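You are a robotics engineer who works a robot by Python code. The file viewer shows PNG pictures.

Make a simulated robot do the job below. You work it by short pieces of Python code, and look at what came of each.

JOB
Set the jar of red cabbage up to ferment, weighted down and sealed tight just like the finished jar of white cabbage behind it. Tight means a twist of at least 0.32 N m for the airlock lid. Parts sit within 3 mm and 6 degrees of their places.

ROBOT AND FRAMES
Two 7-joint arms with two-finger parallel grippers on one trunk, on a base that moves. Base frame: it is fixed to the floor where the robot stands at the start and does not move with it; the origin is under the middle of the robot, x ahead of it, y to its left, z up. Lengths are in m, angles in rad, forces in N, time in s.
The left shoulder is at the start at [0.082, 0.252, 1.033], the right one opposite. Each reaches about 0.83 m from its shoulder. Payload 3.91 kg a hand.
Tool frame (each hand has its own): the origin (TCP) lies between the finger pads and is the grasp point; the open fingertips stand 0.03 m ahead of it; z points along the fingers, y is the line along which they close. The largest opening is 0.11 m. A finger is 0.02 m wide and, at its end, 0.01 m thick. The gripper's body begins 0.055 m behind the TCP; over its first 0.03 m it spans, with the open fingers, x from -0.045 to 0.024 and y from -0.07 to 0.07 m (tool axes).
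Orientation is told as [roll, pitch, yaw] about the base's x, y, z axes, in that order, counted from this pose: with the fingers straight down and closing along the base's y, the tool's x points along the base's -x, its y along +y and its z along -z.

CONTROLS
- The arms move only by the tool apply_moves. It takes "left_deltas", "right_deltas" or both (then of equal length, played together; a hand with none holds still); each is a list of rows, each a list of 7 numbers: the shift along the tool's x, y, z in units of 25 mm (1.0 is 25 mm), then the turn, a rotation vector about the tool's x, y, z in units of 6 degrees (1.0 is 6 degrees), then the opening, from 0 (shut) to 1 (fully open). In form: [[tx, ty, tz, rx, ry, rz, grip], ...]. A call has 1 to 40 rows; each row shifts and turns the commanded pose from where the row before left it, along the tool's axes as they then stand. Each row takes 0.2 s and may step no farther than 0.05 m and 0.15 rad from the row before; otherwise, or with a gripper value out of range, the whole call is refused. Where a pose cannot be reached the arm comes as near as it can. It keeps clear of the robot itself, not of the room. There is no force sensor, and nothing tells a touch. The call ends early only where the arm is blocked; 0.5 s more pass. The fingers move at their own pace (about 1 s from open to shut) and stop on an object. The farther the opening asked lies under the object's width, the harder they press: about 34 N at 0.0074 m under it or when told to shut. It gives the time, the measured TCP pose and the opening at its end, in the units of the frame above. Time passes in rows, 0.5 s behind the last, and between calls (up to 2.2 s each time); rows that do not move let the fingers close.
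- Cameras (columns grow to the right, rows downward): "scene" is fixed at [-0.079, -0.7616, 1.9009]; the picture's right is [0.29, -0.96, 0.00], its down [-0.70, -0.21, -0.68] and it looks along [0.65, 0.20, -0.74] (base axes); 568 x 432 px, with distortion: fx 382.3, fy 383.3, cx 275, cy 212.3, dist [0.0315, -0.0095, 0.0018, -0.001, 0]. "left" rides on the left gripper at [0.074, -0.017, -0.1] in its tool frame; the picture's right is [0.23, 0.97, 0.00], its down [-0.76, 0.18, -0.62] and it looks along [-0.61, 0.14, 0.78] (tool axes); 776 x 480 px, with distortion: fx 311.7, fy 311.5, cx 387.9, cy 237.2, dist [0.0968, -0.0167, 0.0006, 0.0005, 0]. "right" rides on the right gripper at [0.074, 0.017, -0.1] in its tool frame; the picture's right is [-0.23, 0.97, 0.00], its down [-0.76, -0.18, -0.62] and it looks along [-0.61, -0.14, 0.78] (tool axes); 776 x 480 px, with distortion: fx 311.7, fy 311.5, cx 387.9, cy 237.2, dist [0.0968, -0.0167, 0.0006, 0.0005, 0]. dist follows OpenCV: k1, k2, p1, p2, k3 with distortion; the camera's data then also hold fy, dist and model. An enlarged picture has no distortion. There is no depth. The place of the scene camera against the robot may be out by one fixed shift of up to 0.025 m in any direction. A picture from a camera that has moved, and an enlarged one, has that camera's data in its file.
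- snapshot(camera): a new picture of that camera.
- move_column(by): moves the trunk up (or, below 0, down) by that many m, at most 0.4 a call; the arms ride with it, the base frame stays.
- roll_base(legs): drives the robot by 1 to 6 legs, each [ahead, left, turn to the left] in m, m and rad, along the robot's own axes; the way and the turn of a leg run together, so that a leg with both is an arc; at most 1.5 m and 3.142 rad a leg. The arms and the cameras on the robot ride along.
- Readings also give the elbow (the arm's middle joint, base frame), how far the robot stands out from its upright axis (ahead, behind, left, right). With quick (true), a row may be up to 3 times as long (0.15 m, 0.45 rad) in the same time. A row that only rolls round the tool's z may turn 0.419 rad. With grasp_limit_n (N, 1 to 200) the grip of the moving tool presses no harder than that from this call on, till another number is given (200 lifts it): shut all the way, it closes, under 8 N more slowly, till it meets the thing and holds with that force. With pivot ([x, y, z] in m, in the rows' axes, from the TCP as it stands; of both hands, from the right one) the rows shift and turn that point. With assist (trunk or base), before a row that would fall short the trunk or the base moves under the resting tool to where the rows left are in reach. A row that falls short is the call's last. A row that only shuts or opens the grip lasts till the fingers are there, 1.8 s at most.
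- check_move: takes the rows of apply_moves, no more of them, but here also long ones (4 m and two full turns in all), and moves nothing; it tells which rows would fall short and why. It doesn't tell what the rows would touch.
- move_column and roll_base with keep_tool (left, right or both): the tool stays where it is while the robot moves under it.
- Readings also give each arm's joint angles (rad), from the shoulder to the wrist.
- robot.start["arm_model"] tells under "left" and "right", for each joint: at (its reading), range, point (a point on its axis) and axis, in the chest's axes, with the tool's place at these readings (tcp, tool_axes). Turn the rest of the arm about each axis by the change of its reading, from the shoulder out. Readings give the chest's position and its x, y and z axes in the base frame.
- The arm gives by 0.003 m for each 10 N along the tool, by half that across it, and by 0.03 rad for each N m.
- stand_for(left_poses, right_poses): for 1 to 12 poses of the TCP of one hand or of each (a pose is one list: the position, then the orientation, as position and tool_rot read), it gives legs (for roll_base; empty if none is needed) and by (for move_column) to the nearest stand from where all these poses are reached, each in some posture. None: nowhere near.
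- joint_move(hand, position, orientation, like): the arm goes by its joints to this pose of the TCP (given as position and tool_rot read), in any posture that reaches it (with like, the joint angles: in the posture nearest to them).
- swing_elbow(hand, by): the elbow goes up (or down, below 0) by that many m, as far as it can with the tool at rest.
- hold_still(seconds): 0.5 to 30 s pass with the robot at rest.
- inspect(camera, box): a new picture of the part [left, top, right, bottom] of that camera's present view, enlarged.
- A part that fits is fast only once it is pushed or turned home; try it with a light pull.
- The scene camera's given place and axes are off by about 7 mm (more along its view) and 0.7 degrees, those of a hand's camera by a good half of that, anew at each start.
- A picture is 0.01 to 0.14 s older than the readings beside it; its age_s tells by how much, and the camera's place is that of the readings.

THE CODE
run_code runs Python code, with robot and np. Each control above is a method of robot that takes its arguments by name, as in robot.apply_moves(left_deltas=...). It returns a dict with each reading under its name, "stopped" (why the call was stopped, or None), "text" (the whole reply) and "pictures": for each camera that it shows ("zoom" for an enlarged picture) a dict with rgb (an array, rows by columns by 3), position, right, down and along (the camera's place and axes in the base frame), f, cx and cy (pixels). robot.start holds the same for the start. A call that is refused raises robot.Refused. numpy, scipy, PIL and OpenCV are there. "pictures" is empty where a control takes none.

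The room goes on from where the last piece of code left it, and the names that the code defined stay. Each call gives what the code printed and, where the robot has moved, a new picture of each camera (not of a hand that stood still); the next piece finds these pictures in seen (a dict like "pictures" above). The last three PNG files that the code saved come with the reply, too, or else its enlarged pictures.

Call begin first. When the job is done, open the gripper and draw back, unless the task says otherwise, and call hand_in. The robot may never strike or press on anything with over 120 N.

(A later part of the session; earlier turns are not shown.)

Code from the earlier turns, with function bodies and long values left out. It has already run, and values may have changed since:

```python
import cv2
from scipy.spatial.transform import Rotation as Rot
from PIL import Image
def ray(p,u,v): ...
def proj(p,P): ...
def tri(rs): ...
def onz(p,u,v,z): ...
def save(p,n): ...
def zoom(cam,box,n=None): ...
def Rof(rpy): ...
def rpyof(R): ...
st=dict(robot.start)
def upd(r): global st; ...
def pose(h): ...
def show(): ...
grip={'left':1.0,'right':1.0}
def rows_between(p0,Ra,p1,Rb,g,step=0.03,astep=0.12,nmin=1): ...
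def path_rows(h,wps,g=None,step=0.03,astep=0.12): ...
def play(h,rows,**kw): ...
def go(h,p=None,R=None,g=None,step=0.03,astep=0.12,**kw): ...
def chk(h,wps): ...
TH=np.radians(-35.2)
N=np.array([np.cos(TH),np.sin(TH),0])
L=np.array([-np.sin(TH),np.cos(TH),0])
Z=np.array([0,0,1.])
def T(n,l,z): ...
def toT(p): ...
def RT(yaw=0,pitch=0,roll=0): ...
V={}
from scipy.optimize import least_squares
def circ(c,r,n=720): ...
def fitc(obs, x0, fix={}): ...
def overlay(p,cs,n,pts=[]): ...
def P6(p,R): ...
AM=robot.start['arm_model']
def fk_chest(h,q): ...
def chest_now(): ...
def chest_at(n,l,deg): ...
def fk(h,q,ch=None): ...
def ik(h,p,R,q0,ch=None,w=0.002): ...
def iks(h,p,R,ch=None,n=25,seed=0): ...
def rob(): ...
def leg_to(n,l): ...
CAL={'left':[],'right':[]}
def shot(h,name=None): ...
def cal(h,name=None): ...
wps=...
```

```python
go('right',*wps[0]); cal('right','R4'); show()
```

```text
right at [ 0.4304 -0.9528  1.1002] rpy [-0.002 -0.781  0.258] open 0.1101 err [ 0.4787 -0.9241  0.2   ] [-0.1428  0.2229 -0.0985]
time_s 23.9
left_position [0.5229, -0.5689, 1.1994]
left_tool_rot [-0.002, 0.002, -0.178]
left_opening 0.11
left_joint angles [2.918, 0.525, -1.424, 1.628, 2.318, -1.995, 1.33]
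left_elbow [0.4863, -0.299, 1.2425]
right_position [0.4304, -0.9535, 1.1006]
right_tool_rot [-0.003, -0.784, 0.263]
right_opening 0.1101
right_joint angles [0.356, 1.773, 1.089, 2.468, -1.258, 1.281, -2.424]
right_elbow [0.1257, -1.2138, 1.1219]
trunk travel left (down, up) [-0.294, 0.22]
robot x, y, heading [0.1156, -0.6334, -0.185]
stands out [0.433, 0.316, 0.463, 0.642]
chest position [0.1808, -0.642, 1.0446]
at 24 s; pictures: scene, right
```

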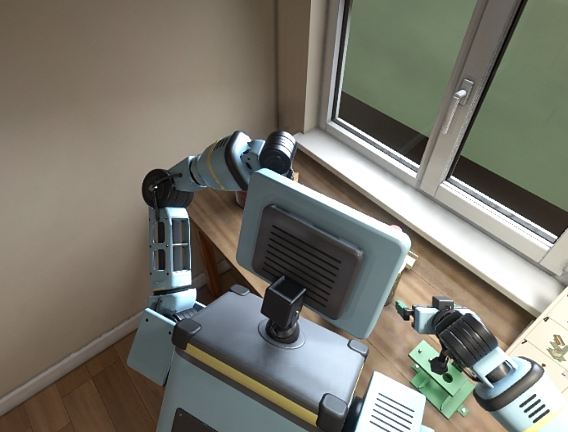

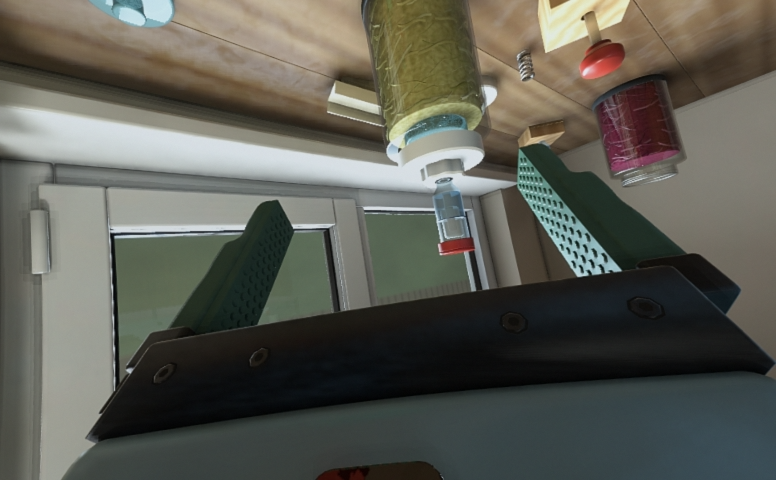

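```python
def zoomh(h,box,n=None):
    r=upd(robot.inspect(camera=h,box=[int(round(b)) for b in box])); p=r['pictures']['zoom']
    if h!='scene': p['pose']=pose(h);p['hand']=h
    if n: save(p,n)
    return p
def upright(p,C,half,size=700,n=None,level=False):
    # virtual camera at same place, looking at C, with z up; half = half extent (m) at C
    o=np.array(p['position']);a=np.array(C)-o;d=np.linalg.norm(a);a=a/d
    r=np.cross(a,Z);r/=np.linalg.norm(r);dn=np.cross(a,r)
    f=size/2/half*d
    v=dict(position=o,right=r,down=dn,along=a,f=f,cx=size/2,cy=size/2)
    u,w=np.meshgrid(np.arange(size),np.arange(size))
    P=o+((u.ravel()-size/2)/f)[:,None]*r+((w.ravel()-size/2)/f)[:,None]*dn+a
    m=proj(p,P).reshape(size,size,2).astype(np.float32)
    v['rgb']=cv2.remap(np.ascontiguousarray(p['rgb']),m[...,0],m[...,1],cv2.INTER_CUBIC)
    for k in ['pose','hand']:
        if k in p: v[k]=p[k]
    if n: save(v,n)
    return v
def camnow(h):
    return shot(h)
def look(h,C,half,n=None,size=700,p=None):
    p=p or shot(h); q=proj(p,C)[0]; d=np.linalg.norm(np.array(C)-p['position'])
    hp=p['f']*half/d*1.15*(1+((q-[p['cx'],p['cy']])**2).sum()/p['f']**2*0.7)
    H,W=p['rgb'].shape[:2]
    box=[max(0,q[0]-hp),max(0,q[1]-hp),min(W,q[0]+hp),min(H,q[1]+hp)]
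    z=zoomh(h,box)
    v=upright(z,C,half,size,n); v['src']=z
    return v
V['wjA']=look('right',T(1.026,-0.327,1.02),0.09,'a.png')
V['wjB']=look('right',T(1.026,-0.327,1.055),0.05,'b.png')
V['wjC']=look('right',T(1.026,-0.327,0.98),0.065,'c.png')
```

```text
at 24 s; pictures: a.png, b.png, c.png
```

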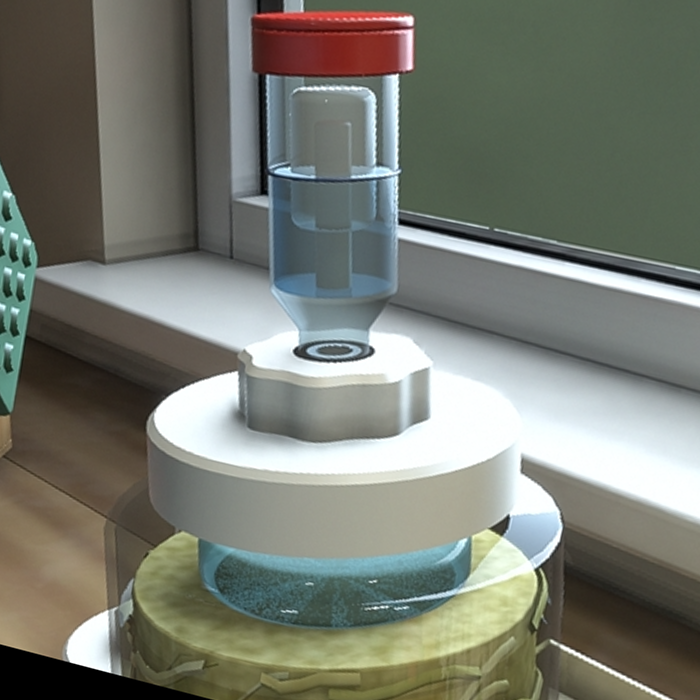

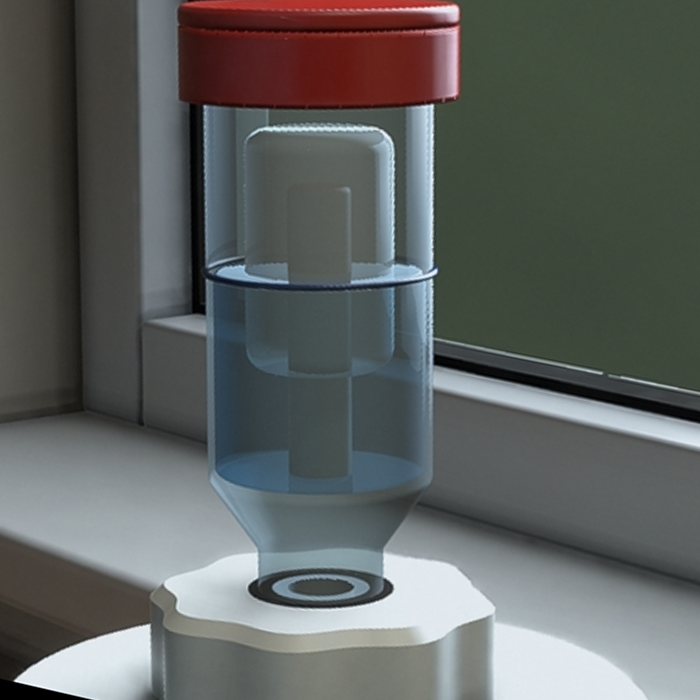

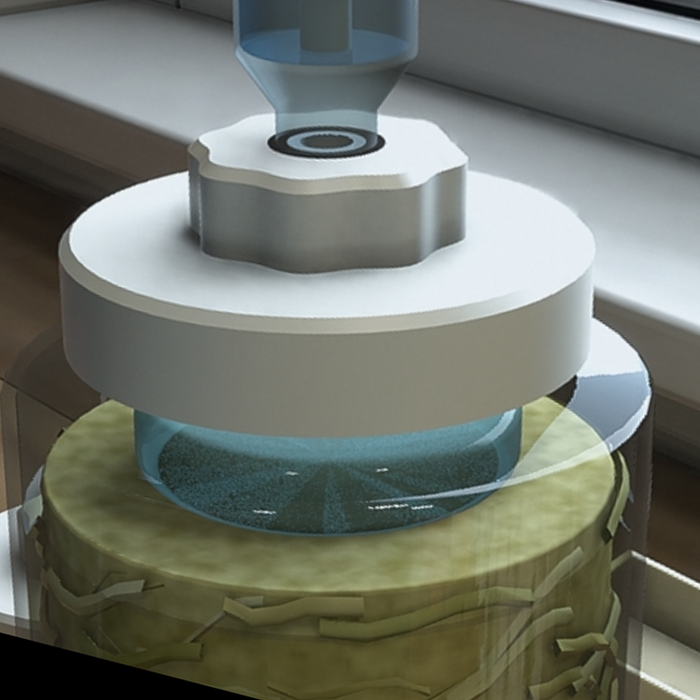

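```python
ims=[]
for i,w in enumerate([(T(0.95,-0.56,1.12),RT(45,-15)),(T(1.0,-0.58,1.12),RT(20,-10)),(T(1.06,-0.60,1.12),RT(-25,0)),(T(1.06,-0.56,1.10),RT(-60,5)),(T(1.10,-0.55,1.08),RT(35,5))]):
    go('right',*w); p=cal('right'); ims.append(cv2.resize(p['rgb'],(388,240)))
    if st.get('stopped'): break
while len(ims)<6: ims.append(ims[-1]*0)
Image.fromarray(np.vstack([np.hstack(ims[:3]),np.hstack(ims[3:])])).save('a.png'); show()
```

```text
right at [ 0.4537 -1.0061  1.1197] rpy [ 0.001 -0.259  0.171] open 0.1101 err [ 0.2144 -0.8882 -0.3   ] [0.0273 0.1675 0.0123]
right at [ 0.4816 -1.0506  1.1202] rpy [ 0.003 -0.172 -0.263] open 0.1101 err [-1.2142 -0.2236  0.2   ] [0.2013 0.0959 0.1608]
right at [ 0.5202 -1.1006  1.1204] rpy [ 0.     0.005 -1.058] open 0.1101 err [-0.1142  0.7052  0.4   ] [ 0.2491  0.1415 -0.4189]
right at [ 0.5448 -1.069   1.1   ] rpy [ 0.001  0.084 -1.665] open 0.1101 err [ 1.4285 -0.3806  0.    ] [-0.1916 -0.0396 -0.2024]
right at [ 0.5823 -1.0844  1.0797] rpy [ 0.002  0.086 -0.004] open 0.1101 err [ 0.4784 -0.8948 -0.3   ] [ 0.1139 -0.073  -0.0391]
time_s 35.6
left_position [0.5228, -0.569, 1.1994]
left_tool_rot [-0.002, 0.002, -0.178]
left_opening 0.11
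left_joint angles [2.922, 0.524, -1.424, 1.623, 2.32, -1.997, 1.328]
left_elbow [0.4814, -0.2976, 1.2426]
right_position [0.5822, -1.0843, 1.0795]
right_tool_rot [0.003, 0.085, -0.008]
right_opening 0.1101
right_joint angles [-0.162, 2.393, 0.958, 1.325, -1.0, 1.794, -2.883]
right_elbow [0.2982, -1.1307, 1.2119]
trunk travel left (down, up) [-0.294, 0.22]
robot x, y, heading [0.1156, -0.6334, -0.185]
stands out [0.61, 0.317, 0.463, 0.538]
chest position [0.1805, -0.6426, 1.0426]
at 36 s; pictures: scene, right, a.png
```

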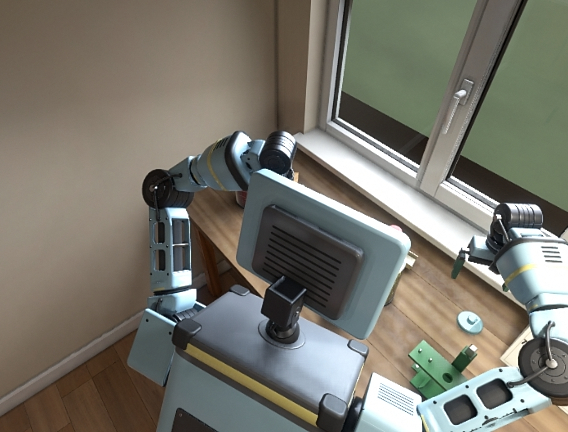

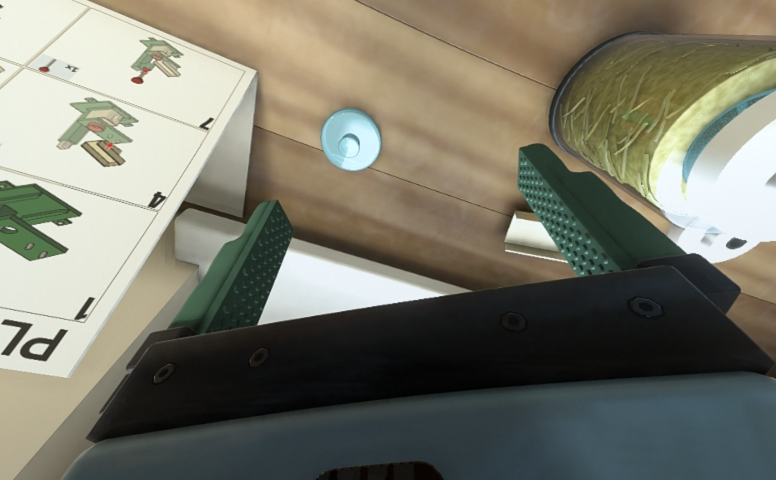

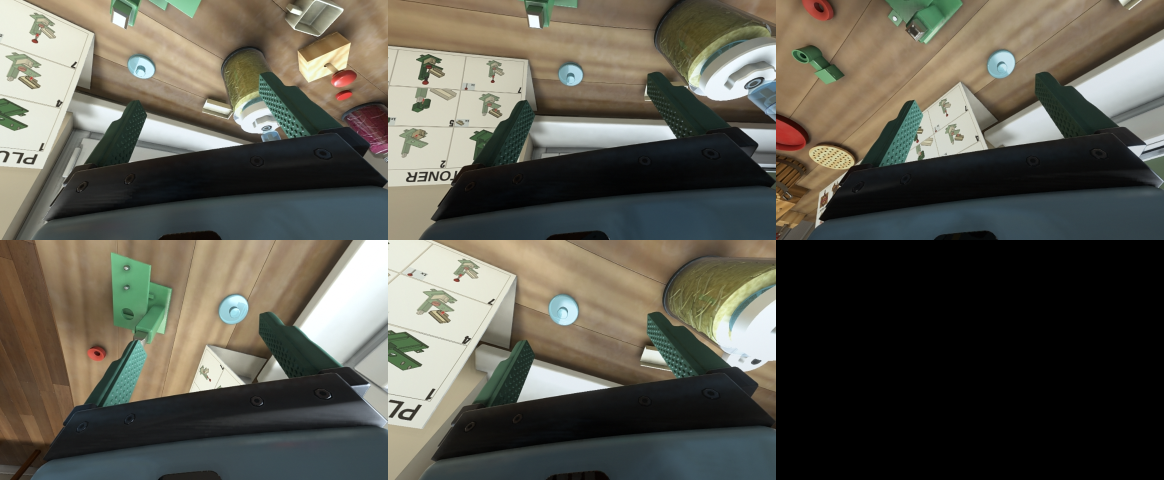

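```python
from scipy.sparse import lil_matrix
def handmask(h):
    m=np.full((480,776),255,np.uint8)
    if h=='right': poly=[(0,480),(0,470),(70,450),(105,350),(160,320),(215,235),(262,190),(285,192),(303,230),(268,315),(565,268),(508,190),(510,140),(545,135),(610,172),(700,245),(750,285),(776,350),(776,480)]
    else: poly=[(0,480),(0,450),(60,380),(60,310),(105,255),(145,235),(205,170),(255,142),(288,148),(288,200),(245,265),(515,312),(482,232),(500,195),(525,198),(570,245),(640,330),(700,420),(750,480)]
    cv2.fillPoly(m,[np.array(poly)],0); return m
sift=cv2.SIFT_create(contrastThreshold=0.015)
def feats(p,h):
    g=cv2.cvtColor(p['rgb'],cv2.COLOR_RGB2GRAY); g=cv2.resize(g,None,fx=2,fy=2,interpolation=cv2.INTER_CUBIC)
    k,d=sift.detectAndCompute(g,cv2.resize(handmask(h),None,fx=2,fy=2,interpolation=0))
    return np.array([(np.array(x.pt)+0.5)/2-0.5-0.125 for x in k]),d
def camR(p): return np.stack([p['right'],p['down'],p['along']],1)
def matches(views,h):
    F=[feats(p,h) for p in views];M=[]
    bf=cv2.BFMatcher()
    for i in range(len(views)):
        for j in range(i+1,len(views)):
            if np.linalg.norm(views[i]['position']-views[j]['position'])<0.02: continue
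            c=0
            for a,b in bf.knnMatch(F[i][1],F[j][1],k=2):
                if a.distance<0.75*b.distance:
                    u,v=F[i][0][a.queryIdx],F[j][0][a.trainIdx]
                    r1,r2=ray(views[i],*u),ray(views[j],*v)
                    X,e=tri([r1,r2]);d=(X-r1[0])@r1[1]
                    if 0.1<d<1.5 and e[0]/d<0.012 and r1[1]@r2[1]<0.997: M.append((i,j,u,v)); c+=1
            if c: print((i,j,c),end=' ')
    return M
def calib(views,M):
    nv=len(views)
    I=np.array([m[0] for m in M]);J=np.array([m[1] for m in M])
    D1=np.array([camR(views[m[0]]).T@ray(views[m[0]],*m[2])[1] for m in M]);D2=np.array([camR(views[m[1]]).T@ray(views[m[1]],*m[3])[1] for m in M])
    Rs=np.array([camR(v) for v in views]);Os=np.array([v['position'] for v in views])
    def cams(x):
        dR=Rot.from_rotvec(x[3:6]).as_matrix();y=x[6:].reshape(nv,6)
        R=Rot.from_rotvec(y[:,3:]).as_matrix()@Rs@dR; O=Os+Rs@x[:3]+y[:,:3]
        return R,O
    def epi(x):
        R,O=cams(x)
        a=np.einsum('nij,nj->ni',R[I],D1);b=np.einsum('nij,nj->ni',R[J],D2);t=O[J]-O[I];t/=np.linalg.norm(t,axis=1)[:,None]
        n1=np.cross(t,a);n2=np.cross(t,b)
        return (n1*b).sum(1)/np.sqrt((n1**2).sum(1)+(n2**2).sum(1))*311.7
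    def res(x):
        e=epi(x)/0.4; e=np.sign(e)*np.sqrt(np.log1p(e*e/2)*2)
        y=x[6:].reshape(nv,6)
        return np.r_[e,x[:3]/0.003,x[3:6]/0.005,(y[:,:3]/0.0006).ravel(),(y[:,3:]/0.002).ravel()]
    x=np.zeros(6+6*nv);print('\nbefore',np.median(abs(epi(x))))
    s=least_squares(res,x,x_scale=0.002)
    cov=np.linalg.inv(s.jac.T@s.jac)
    print('after',np.median(abs(epi(s.x))),'mount mm',s.x[:3]*1000,'deg',np.degrees(s.x[3:6]),'sd',np.sqrt(np.diag(cov))[:6]*1000)
    print(s.x[6:].reshape(nv,6)*1000)
    return s.x
Mr=matches(CAL['right'],'right'); xr=calib(CAL['right'],Mr)
```

```text
(0, 1, 14) (0, 2, 156) (0, 3, 163) (0, 4, 90) (0, 5, 27) (0, 6, 74) (1, 2, 34) (1, 3, 10) (1, 4, 9) (1, 5, 2) (1, 6, 8) (2, 3, 109) (2, 4, 43) (2, 5, 22) (2, 6, 221) (3, 4, 84) (3, 5, 20) (3, 6, 82) (4, 5, 86) (4, 6, 8) (5, 6, 23) 
before 0.6246225560754163
after 0.14521305648208993 mount mm [-3.4213  1.7968 -1.3428] deg [0.1465 0.0472 0.0277] sd [0.7025 1.2146 1.3159 1.718  2.3696 2.2394]
[[-0.0012  0.8628 -0.4839  0.3053 -1.7441 -0.5366]
 [-0.2793  0.2997  0.2077 -0.9265  1.0349  1.9219]
 [ 0.1298 -0.5485  0.1144  0.1029 -0.4815 -0.7547]
 [ 0.2028 -0.3757 -0.7711  1.2608  1.6474 -1.8344]
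 [ 0.0163  0.2993  0.375  -0.1856 -0.5787 -0.3235]
 [-0.2309 -0.1214  0.047   0.6465  1.6105  2.4113]
 [ 0.1625 -0.4163  0.511  -0.0652 -0.6867 -0.3949]]
at 36 s; pictures: none, as the robot has not moved
```

```python
MNT={'right':xr[:6].copy(),'left':np.zeros(6)}
def fix(p,h=None):
    h=h or p['hand'];q=dict(p);R=camR(p);x=MNT[h]
    q['position']=np.array(p['position'])+R@x[:3];R2=R@Rot.from_rotvec(x[3:]).as_matrix()
    q['right'],q['down'],q['along']=R2.T; q['raw']=p
    return q
def look(h,C,half,n=None,size=700,p=None):
    p=fix(p or shot(h)); q=proj(p,C)[0]; d=np.linalg.norm(np.array(C)-p['position'])
    hp=p['f']*half/d*1.4*(1+((q-[p['cx'],p['cy']])**2).sum()/p['f']**2*0.6)
    H,W=p['rgb'].shape[:2]
    box=[max(0,q[0]-hp),max(0,q[1]-hp),min(W,q[0]+hp),min(H,q[1]+hp)]
    z=fix(zoomh(h,box))
    v=upright(z,C,half,size,n); v['src']=z
    return v
V['w1']=look('right',T(1.165,-0.58,0.81),0.05,'a.png')
p=fix(CAL['right'][-1]); print('board corner',toT(onz(p,258,70,0.79)),toT(onz(p,243,220,0.79)),'sill',tri([ray(p,180,212),ray(fix(CAL['right'][0]),262,210)]))
go('right',T(1.14,-0.58,0.98),RT(-5,0))
V['w2p']=cal('right')
V['w2']=look('right',T(1.165,-0.58,0.81),0.05,'b.png')
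```

```text
board corner [ 1.134  -0.6996  0.79  ] [ 1.338 -0.692  0.79 ] sill (array([ 0.6037, -1.2711,  0.9425]), [0.0084, 0.0084])
right at [ 0.5966 -1.1305  0.9782] rpy [-0.004 -0.002 -0.704] open 0.1101 err [-0.6144  0.5769 -1.8   ] [-0.2489  0.0607 -0.1365]
at 38 s; pictures: scene, right, a.png, b.png
```

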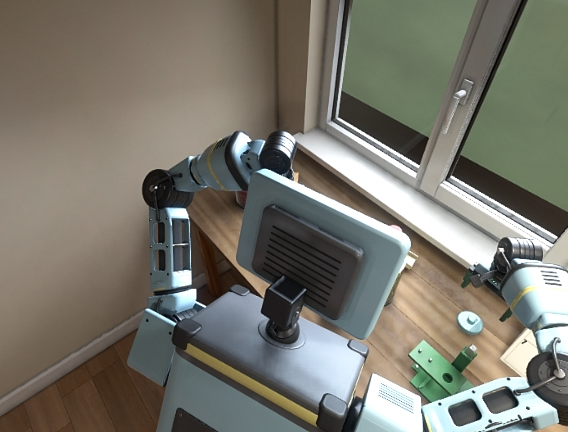

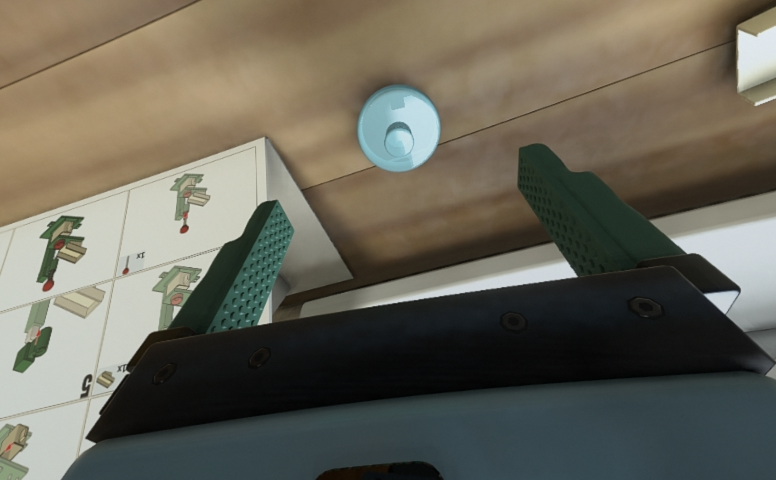

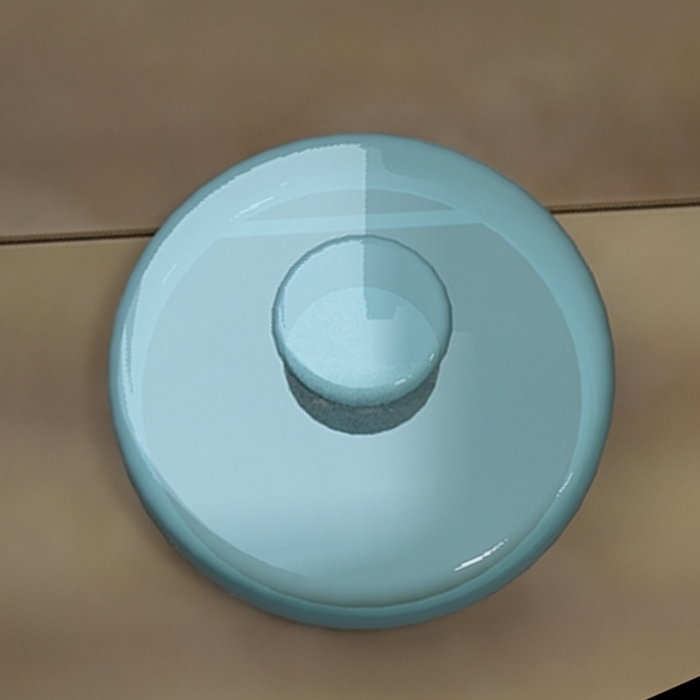

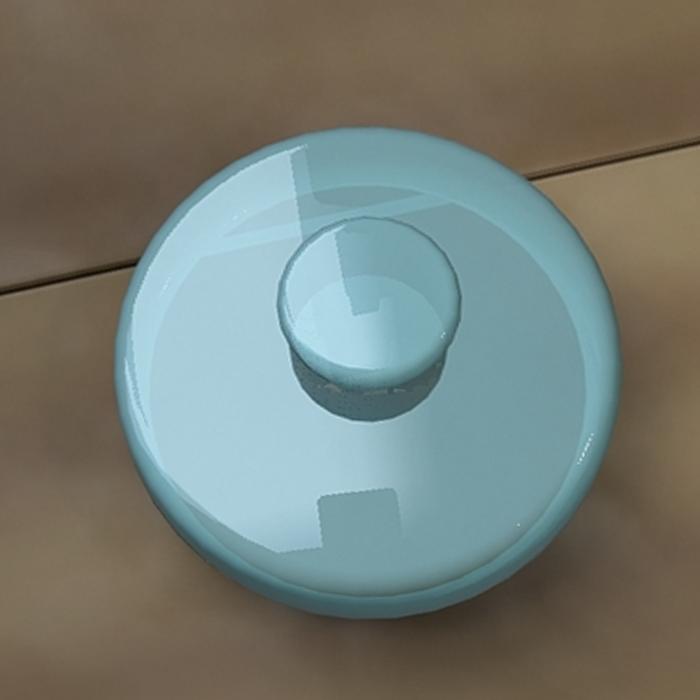

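```python
R2w=fix(V['R2w'],'right')
Xk,e=tri([ray(V['w1'],362.5,320),ray(V['w2'],369.5,302),ray(R2w,403,342)]);print('knob head',Xk,toT(Xk),e)
Xb,e=tri([ray(V['w1'],362,360),ray(V['w2'],368,347),ray(R2w,397,269)]);print('knob base',Xb,toT(Xb),e)
Xc,e=tri([ray(V['w1'],362,408),ray(V['w2'],367,402),ray(R2w,390,203)]);print('bottom',Xc,toT(Xc),e)
print(tri([ray(fix(CAL['right'][-2]),258,70),ray(fix(CAL['right'][-1]),266,137),ray(fix(CAL['right'][0]),270,108)]))
# table plane from features
zs=[]
for i,j,u,v in Mr:
    a,b=fix(CAL['right'][i]),fix(CAL['right'][j]); X,e=tri([ray(a,*u),ray(b,*v)])
    if e[0]<0.0005 and ray(a,*u)[1]@ray(b,*v)[1]<0.98: zs.append(X[2])
print(np.sort(zs)[:60])
for v,wd in [(V['w1'],507),(V['w2'],508)]: print(wd/v['f']*np.linalg.norm(Xb-v['position']),182/v['f']*np.linalg.norm(Xk-v['position']))
```

```text
knob head [ 0.6131 -1.1445  0.8366] [ 1.1607 -0.5818  0.8366] [0.0005, 0.0006, 0.0003]
knob base [ 0.6135 -1.1448  0.8182] [ 1.1613 -0.5818  0.8182] [0.0006, 0.0006, 0.0002]
bottom [ 0.6115 -1.1429  0.8041] [ 1.1584 -0.5814  0.8041] [0.0003, 0.0004, 0.0001]
(array([ 0.5244, -1.2192,  0.8068]), [0.0014, 0.002, 0.0011])
[0.7191 0.7922 0.7931 0.7981 0.7997 0.8002 0.8005 0.8016 0.8017 0.8018 0.8031 0.8033 0.8034 0.8034 0.8034 0.8037 0.8039 0.8044 0.8044 0.8047 0.8049
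 0.8057 0.8059 0.8059 0.8062 0.8062 0.8062 0.8073 0.8076 0.809  0.8091 0.8098 0.8105 0.8105 0.8118 0.813  0.8138 0.8138 0.8138 0.8151 0.8157 0.8164
 0.8178 0.8183 0.8184 0.8184 0.8193 0.8193 0.8202 0.8204 0.8208 0.821  0.8212 0.8217 0.8218 0.8221 0.8226 0.8245 0.8249 0.8256]
0.07079731471425627 0.024265486313560455
0.07034969269344868 0.023641091963166324
at 38 s; pictures: none, as the robot has not moved
```

```python
W=np.array([0.6133,-1.1446,0])
def settle(h,p,R,tol=0.0006,n=3,**kw):
    # correct small errors against the reading
    for i in range(n):
        upd(robot.hold_still(seconds=0.5)); q,Q=pose(h)
        e=np.linalg.norm(q-p); a=np.linalg.norm(Rot.from_matrix(Q@R.T).as_rotvec())
        if e<tol and a<0.006: break
        play(h,path_rows(h,[(p,R)]),**kw)
    q,Q=pose(h); print('settled',(q-p)*1000,np.degrees(Rot.from_matrix(Q@R.T).as_rotvec()))
go('right',W+Z*0.885,RT(-5,0),g=0.42)
settle('right',W+Z*0.885,RT(-5,0))
p=fix(shot('right')); P,R=pose('right'); o=st['right_opening']/2
tips=[P+R@np.array([x,y,0.03]) for x in (-0.01,0.01) for y in (-o,o)]
V['w3']=look('right',W+Z*0.84,0.055)
overlay(V['w3'],[list(W[:2])+[0.8366,0.012],list(W[:2])+[0.815,0.0355]],'a.png',tips)
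show()
```

```text
right at [ 0.6125 -1.1446  0.8847] rpy [-0.003  0.002 -0.701] open 0.0461 err [-0.8  0.  -0.3] [-0.0574  0.1985  0.0358]
settled [1.4 0.9 1.1] [-0.2423 -0.0198 -0.2511]
time_s 41.9
left_position [0.5228, -0.569, 1.1994]
left_tool_rot [-0.002, 0.002, -0.178]
left_opening 0.11
left_joint angles [2.92, 0.525, -1.424, 1.627, 2.318, -1.995, 1.33]
left_elbow [0.4812, -0.2983, 1.2428]
right_position [0.6147, -1.1437, 0.8861]
right_tool_rot [-0.003, -0.003, -0.706]
right_opening 0.0461
right_joint angles [-0.408, 2.295, 0.777, 1.398, -1.141, 1.316, -2.274]
right_elbow [0.3148, -1.1611, 1.1422]
trunk travel left (down, up) [-0.294, 0.22]
robot x, y, heading [0.1156, -0.6334, -0.185]
stands out [0.633, 0.317, 0.463, 0.565]
chest position [0.1806, -0.6416, 1.0443]
at 42 s; pictures: scene, right, a.png
```

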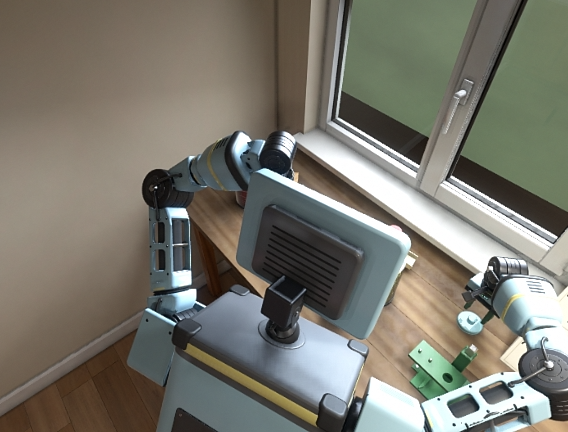

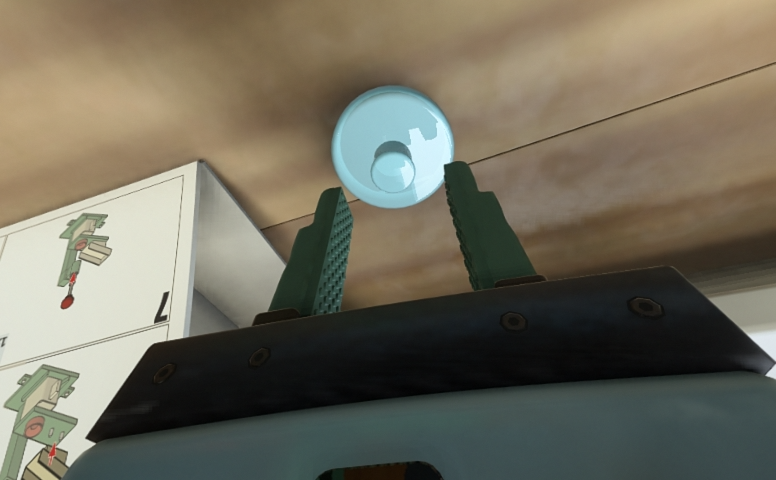

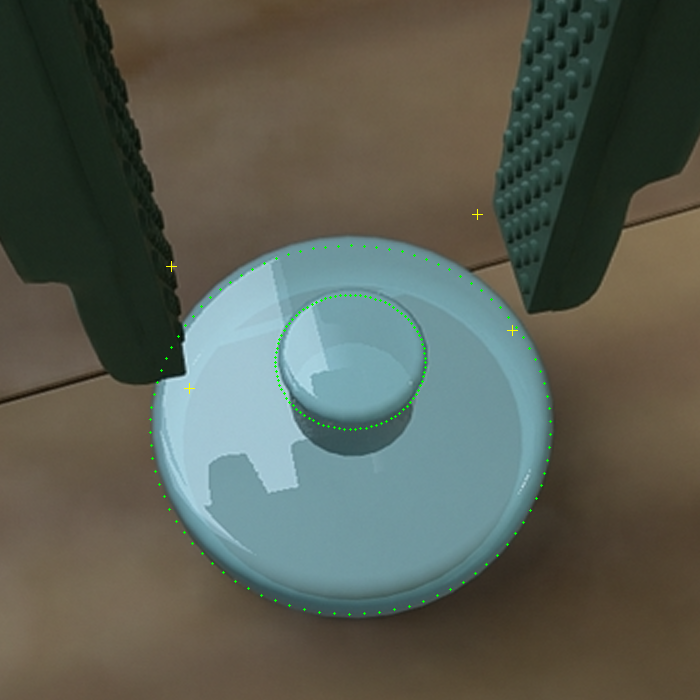

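```python
go('right',W+Z*0.8520,RT(-5,0),step=0.012)
V['w4']=look('right',W+Z*0.83,0.055,'a.png')
def setgrip(h,g,lim=None,extra=0):
    grip[h]=g; kw={} if lim is None else {'grasp_limit_n':lim}
    r=upd(robot.apply_moves(**{h+'_deltas':[[0,0,0,0,0,0,g]]*(1+extra)},**kw)); print(h,'opening',st[h+'_opening'],pose(h)[0]); return r
```

```text
right at [ 0.6125 -1.1456  0.8522] rpy [ 0.002  0.006 -0.701] open 0.0461 err [-0.8 -1.   0.2] [0.3094 0.1887 0.0353]
at 43 s; pictures: scene, right, a.png
```

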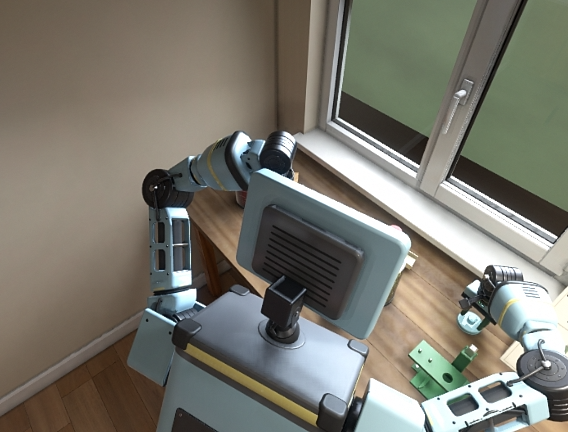

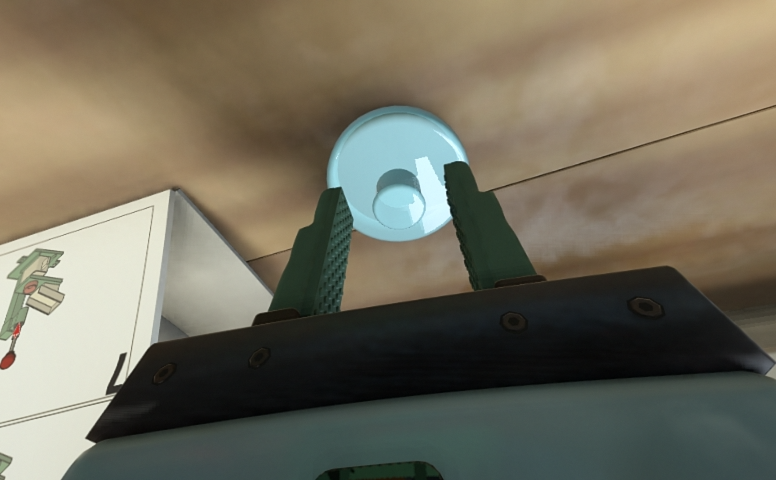

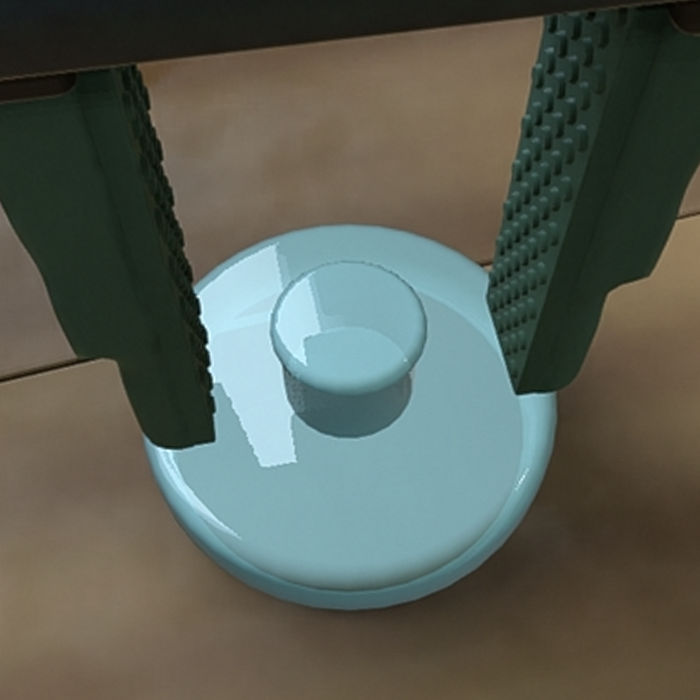

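```python
setgrip('right',0.0,28,1)
V['w5']=look('right',W+Z*0.83,0.055,'a.png'); Pg,Rg=pose('right')
go('right',W+Z*0.90,RT(-5,0),step=0.012)
V['w6']=look('right',W+Z*0.878,0.055,'b.png')
```

```text
right opening 0.0235 [ 0.6126 -1.1453  0.852 ]
right at [ 0.6127 -1.1436  0.8992] rpy [-0.005 -0.002 -0.7  ] open 0.0235 err [-0.6  1.  -0.8] [-0.2929  0.0971  0.0927]
at 46 s; pictures: scene, right, a.png, b.png
```

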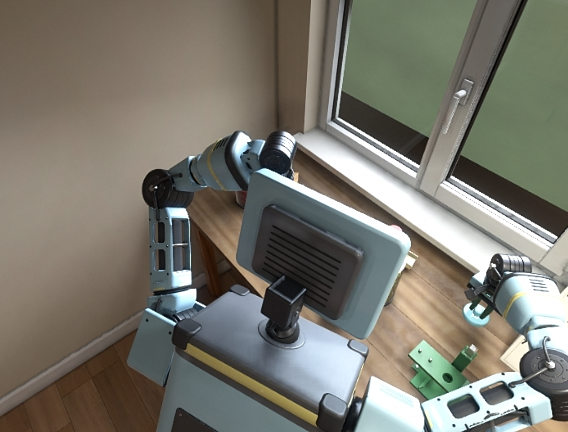

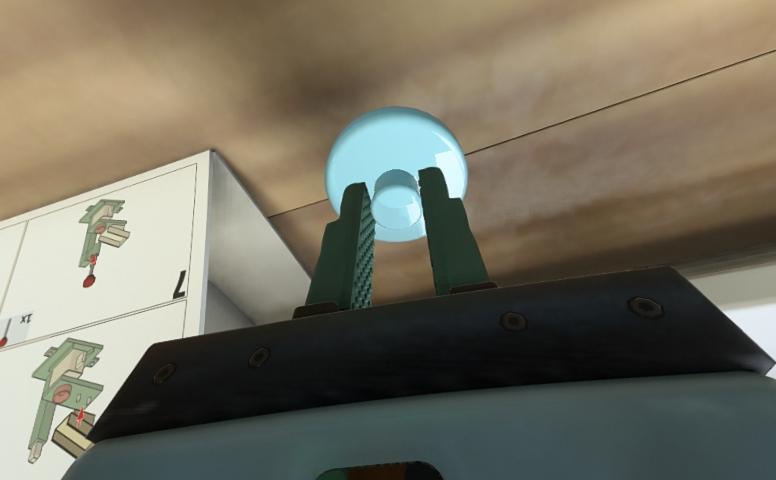

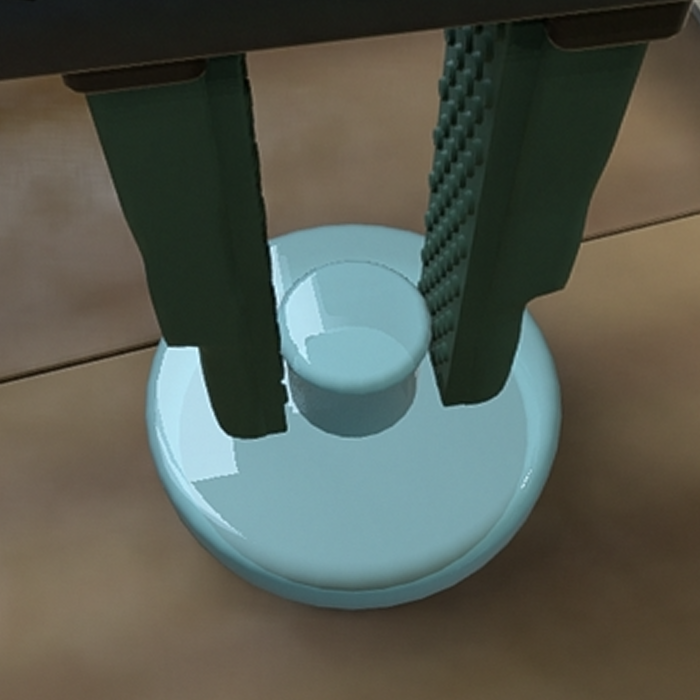

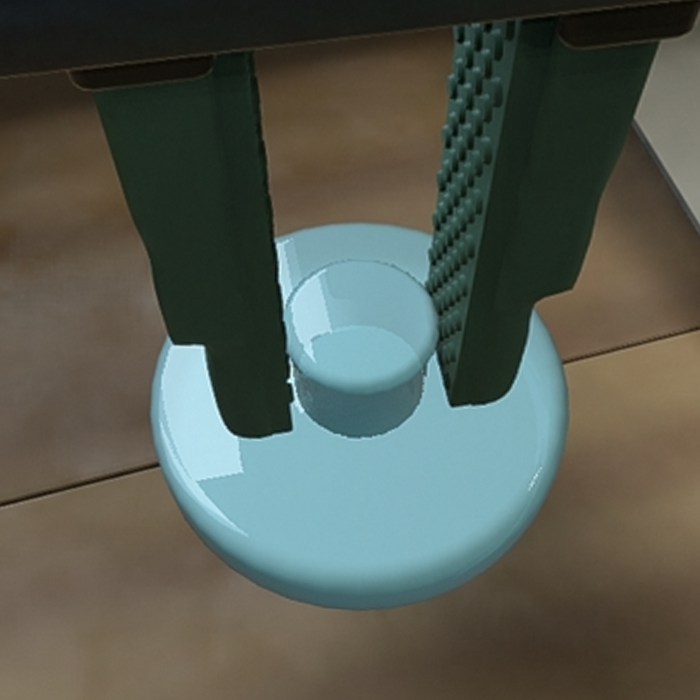

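```python
wrel=Rg.T@(W+Z*0.803-Pg); print('weight bottom in tool',wrel)
go('right',W+Z*1.08,RT(-5,0),step=0.025)
go('right',T(0.98,-0.62,1.17),RT(10,0),step=0.025)
go('right',T(0.88,-0.60,1.17),RT(20,0),step=0.025)
def Rzx(z,x):
    z=np.array(z,float);z/=np.linalg.norm(z);x=np.array(x,float);x=x-z*(x@z);x/=np.linalg.norm(x);return np.stack([x,np.cross(z,x),z],1)
def RH(yaw,up):  # fingers near level, camera on top
    y,u=np.radians(yaw),np.radians(up)
    return Rzx((N*np.cos(y)+L*np.sin(y))*np.cos(u)+Z*np.sin(u),Z)
ch=chest_at(0.47,0.05,35)
q=np.array(st['right_joint angles'])
for nme,p,R in [('jar',T(0.956,0.272,1.0),RT(40)),('jar hi',T(0.956,0.272,1.16),RT(40)),('lid',T(1.104,-0.092,0.845),RT(30)),('air',T(1.13,0.26,0.88),RT(30)),('cap',T(0.95,0.083,0.835),RT(30))]:
    s,e=ik('right',p,R,q,ch);print(nme,s.round(2),round(e,4),toT(fk('right',s,ch)[2][3]).round(3))
print('left view');o1=iks('left',T(0.79,0.32,0.98),RH(-10,20),ch,14)
print('left hold');o2=iks('left',T(0.905,0.272,0.91),RH(0,0),ch,14)
```

```text
weight bottom in tool [-0.0004  0.0009  0.049 ]
right at [ 0.6115 -1.1465  1.0803] rpy [ 0.005  0.004 -0.697] open 0.0235 err [-1.8 -1.9  0.3] [ 0.3668 -0.009   0.2643]
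right at [ 0.444  -1.07    1.1716] rpy [ 0.002 -0.005 -0.445] open 0.0235 err [0.586  1.5335 1.6   ] [-0.0191 -0.308  -0.2963]
right at [ 0.3739 -0.9967  1.1682] rpy [-0.003 -0.001 -0.264] open 0.0235 err [ 0.6719  0.8474 -1.8   ] [-0.1809 -0.0103  0.0738]
jar [-0.63  2.54  1.57  1.76 -1.26  1.56 -2.05] 0.0422 [ 1.001 -0.087  1.132]
jar hi [-0.34  2.54  1.57  1.59 -1.04  1.66 -2.15] 0.0736 [ 0.968 -0.111  1.207]
lid [ 0.08  1.81  0.36  1.9  -1.42  1.36 -2.64] 0.0 [ 0.922 -0.333  1.096]
air [-0.91  2.54  1.57  1.33 -1.54  1.5  -2.33] 0.0354 [ 1.014 -0.078  1.052]
cap [-0.24  2.33  0.66  2.25 -1.36  1.03 -1.9 ] 0.0 [ 0.973 -0.184  1.179]
left view
left hold
[ 0.81 -0.02 -0.77  2.19 -0.2  -0.83 -2.87] elbow T [0.486 0.334 0.713]
[ 0.85  0.01 -0.8   2.19 -0.23 -0.84 -2.8 ] elbow T [0.488 0.349 0.716]
[ 0.62 -0.25 -0.62  2.19 -0.03 -0.79  2.97] elbow T [0.477 0.24  0.716]
[ 0.62 -0.25 -0.62  2.19 -0.03 -0.79  2.97] elbow T [0.477 0.24  0.716]
[ 0.94  0.1  -0.88  2.19 -0.28 -0.87 -2.62] elbow T [0.496 0.388 0.726]
[ 1.05  0.18 -0.97  2.19 -0.33 -0.92 -2.45] elbow T [0.505 0.424 0.742]
[ 1.2   0.26 -1.11  2.19 -0.37 -0.98 -2.24] elbow T [0.52  0.466 0.77 ]
[ 1.62  0.37 -1.49  2.19  2.73  1.15  1.37] elbow T [0.565 0.538 0.868]
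[ 2.06  0.32 -1.9   2.19 -0.36 -1.32 -1.33] elbow T [0.612 0.552 0.989]
[ 2.06  0.32 -1.9   2.19 -0.36 -1.32 -1.33] elbow T [0.612 0.552 0.989]
at 51 s; pictures: scene, right
```

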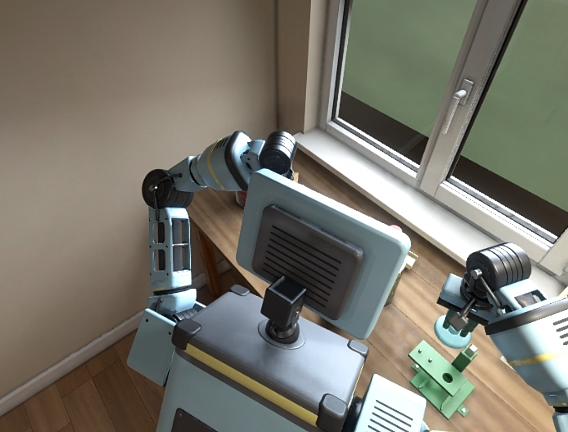

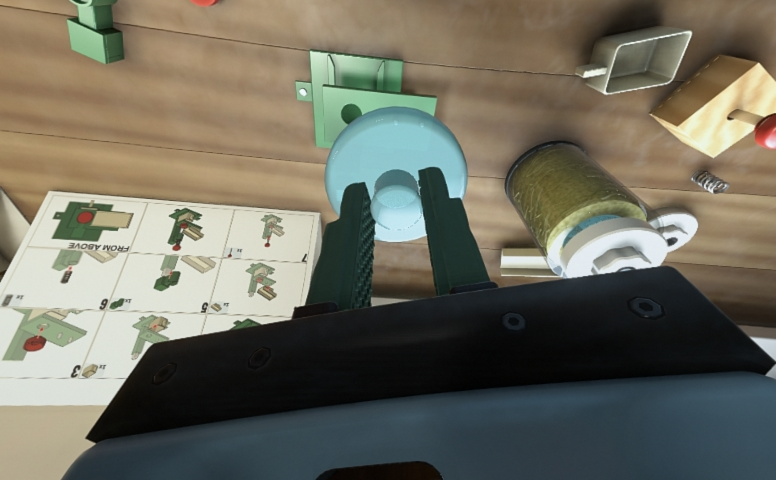

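```python
for nme,p,R in [('jar',T(0.956,0.272,1.0),RT(40)),('jar hi',T(0.956,0.272,1.16),RT(40)),('lid',T(1.104,-0.092,0.845),RT(30)),('air',T(1.13,0.26,0.88),RT(30)),('cap',T(0.95,0.083,0.835),RT(30))]:
    print(nme);iks('right',p,R,ch,14)
print('left view');o1=iks('left',T(0.79,0.32,0.95),RH(-10,20),chest_at(0.47,0.05,35),10)
print('left view2');o1=iks('left',T(0.80,0.32,1.03),RT(-10,-62),chest_at(0.47,0.05,35),14)
print(st['right_joint angles'])
```

```text
jar
[ 2.23  0.38 -1.19  1.57 -1.5   1.98 -2.01] elbow T [ 0.999 -0.008  1.067]
[ 2.23  0.38 -1.19  1.57 -1.5   1.98 -2.01] elbow T [ 0.999 -0.008  1.067]
[ 2.6   0.42 -1.71  1.57 -1.17  1.62 -2.1 ] elbow T [ 0.981 -0.035  1.163]
jar hi
[ 2.75  0.28 -1.51  1.17 -1.11  1.98 -2.22] elbow T [ 0.942 -0.006  1.216]
[ 2.75  0.28 -1.51  1.17 -1.11  1.98 -2.22] elbow T [ 0.942 -0.006  1.216]
[ 2.84  0.28 -1.67  1.17 -0.99  1.9  -2.27] elbow T [ 0.93  -0.014  1.236]
lid
[ 0.99  1.17 -0.1   1.9  -1.84  1.98 -2.68] elbow T [ 0.922 -0.313  0.921]
[ 0.99  1.17 -0.1   1.9  -1.84  1.98 -2.68] elbow T [ 0.922 -0.313  0.921]
[ 1.78 -0.25  1.15  1.9  -1.3  -1.98 -1.43] elbow T [0.904 0.114 0.921]
[ 1.86 -0.28  1.24  1.9  -1.36 -1.89 -1.45] elbow T [0.904 0.125 0.945]
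[ 1.05  1.28 -0.25  1.9   1.38 -1.86  0.49] elbow T [ 0.922 -0.327  0.952]
[ 1.59  1.45 -0.95  1.9  -1.61  1.65 -2.63] elbow T [ 0.922 -0.341  1.013]
[ 0.21  1.99  0.09  1.9  -1.28  1.16 -2.69] elbow T [ 0.92  -0.312  1.15 ]
[2.94 0.03 2.41 1.9  0.76 0.73 2.04] elbow T [0.907 0.011 1.249]
air
[ 1.89  0.31 -0.82  1.07 -2.16  1.98 -2.52] elbow T [0.988 0.008 0.964]
[ 1.89  0.31 -0.82  1.07 -2.16  1.98 -2.52] elbow T [0.988 0.007 0.964]
[ 1.89  0.31 -0.82  1.07  0.98 -1.98  0.62] elbow T [0.988 0.008 0.964]
[ 1.89  0.31 -0.82  1.07  0.98 -1.98  0.62] elbow T [0.988 0.008 0.964]
[ 1.89  0.31 -0.82  1.07  0.98 -1.98  0.62] elbow T [0.988 0.008 0.964]
[ 2.05  0.4  -1.21  1.07 -1.82  1.8  -2.44] elbow T [ 1.002 -0.014  1.009]
[ 2.4   0.41 -1.92  1.07 -1.26  1.45 -2.45] elbow T [ 0.997 -0.017  1.096]
cap
[ 1.49  0.89 -0.81  2.25 -1.77  1.98 -1.89] elbow T [ 0.978 -0.202  0.909]
[ 1.49  0.89 -0.81  2.25 -1.77  1.98 -1.89] elbow T [ 0.978 -0.202  0.909]
[ 1.49  0.89 -0.81  2.25  1.37 -1.98  1.25] elbow T [ 0.978 -0.202  0.909]
[ 1.56  0.93 -0.89  2.25 -1.74  1.92 -1.88] elbow T [ 0.983 -0.207  0.924]
[ 1.92  1.03 -1.32  2.25 -1.64  1.68 -1.85] elbow T [ 0.995 -0.221  0.993]
[-0.09  2.51  0.44  2.25  1.92 -0.81  1.17] elbow T [ 0.949 -0.148  1.23 ]
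[-0.08  2.54  0.42  2.25 -1.21  0.78 -1.99] elbow T [ 0.946 -0.143  1.235]
left view
[ 0.69  0.45 -0.67  2.47 -0.17 -0.33 -2.57] elbow T [0.363 0.439 0.729]
[ 0.81  0.57 -0.8   2.47 -0.56 -0.39 -2.1 ] elbow T [0.369 0.485 0.753]
[ 0.89  0.63 -0.88  2.47 -0.69 -0.44 -1.93] elbow T [0.375 0.506 0.767]
[ 0.97  0.68 -0.97  2.47 -0.8  -0.5  -1.78] elbow T [0.381 0.526 0.784]
[ 1.03  0.7  -1.03  2.47 -0.85 -0.55 -1.71] elbow T [0.386 0.538 0.795]
[ 1.07  0.72 -1.07  2.47 -0.88 -0.57 -1.66] elbow T [0.389 0.545 0.802]
[ 1.6   0.81 -1.63  2.47 -1.04 -0.92 -1.31] elbow T [0.44  0.606 0.898]
[ 1.77  0.79 -1.81  2.47 -1.05 -1.03 -1.23] elbow T [0.46  0.614 0.929]
left view2
[0.55, 2.203, 0.812, 1.953, -0.665, 1.871, -2.246]
at 51 s; pictures: none, as the robot has not moved
```

```python
r=upd(robot.roll_base(legs=[leg_to(0.12,-0.25)])); print(rob())
r=upd(robot.move_column(by=0.10)); show(); print(st['chest axes'])
x,y,a=st['robot x, y, heading']; Rz=Rot.from_euler('z',a).as_matrix()
c,C=chest_now(); print(Rz.T@(c-[x,y,0]),Rz.T@C)
```

```text
(np.float64(0.12126977500036273), np.float64(-0.24095626505937004), np.float64(24.027322994948953))
time_s 56.6
left_position [0.3686, -0.2094, 1.2986]
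left_tool_rot [-0.001, 0.004, -0.188]
left_opening 0.11
left_joint angles [2.794, 0.504, -1.44, 1.564, 2.286, -2.011, 1.281]
left_elbow [0.3174, 0.0588, 1.341]
right_position [0.2164, -0.6348, 1.2677]
right_tool_rot [-0.003, 0.002, -0.274]
right_opening 0.0235
right_joint angles [0.377, 2.22, 0.836, 1.906, -0.689, 1.871, -2.267]
right_elbow [-0.0307, -0.7804, 1.3455]
trunk travel left (down, up) [-0.393, 0.121]
robot x, y, heading [-0.0399, -0.2665, -0.195]
stands out [0.436, 0.293, 0.457, 0.584]
chest position [0.0085, -0.2758, 1.1403]
[[0.8705, -0.1724, -0.461], [0.1942, 0.981, 0.0], [0.4522, -0.0896, 0.8874]]
[0.0493 0.0003 1.1403] [[ 0.8874  0.0004  0.461 ]
 [-0.0005  1.     -0.0003]
 [-0.461   0.      0.8874]]
at 57 s; pictures: scene, right, left
```

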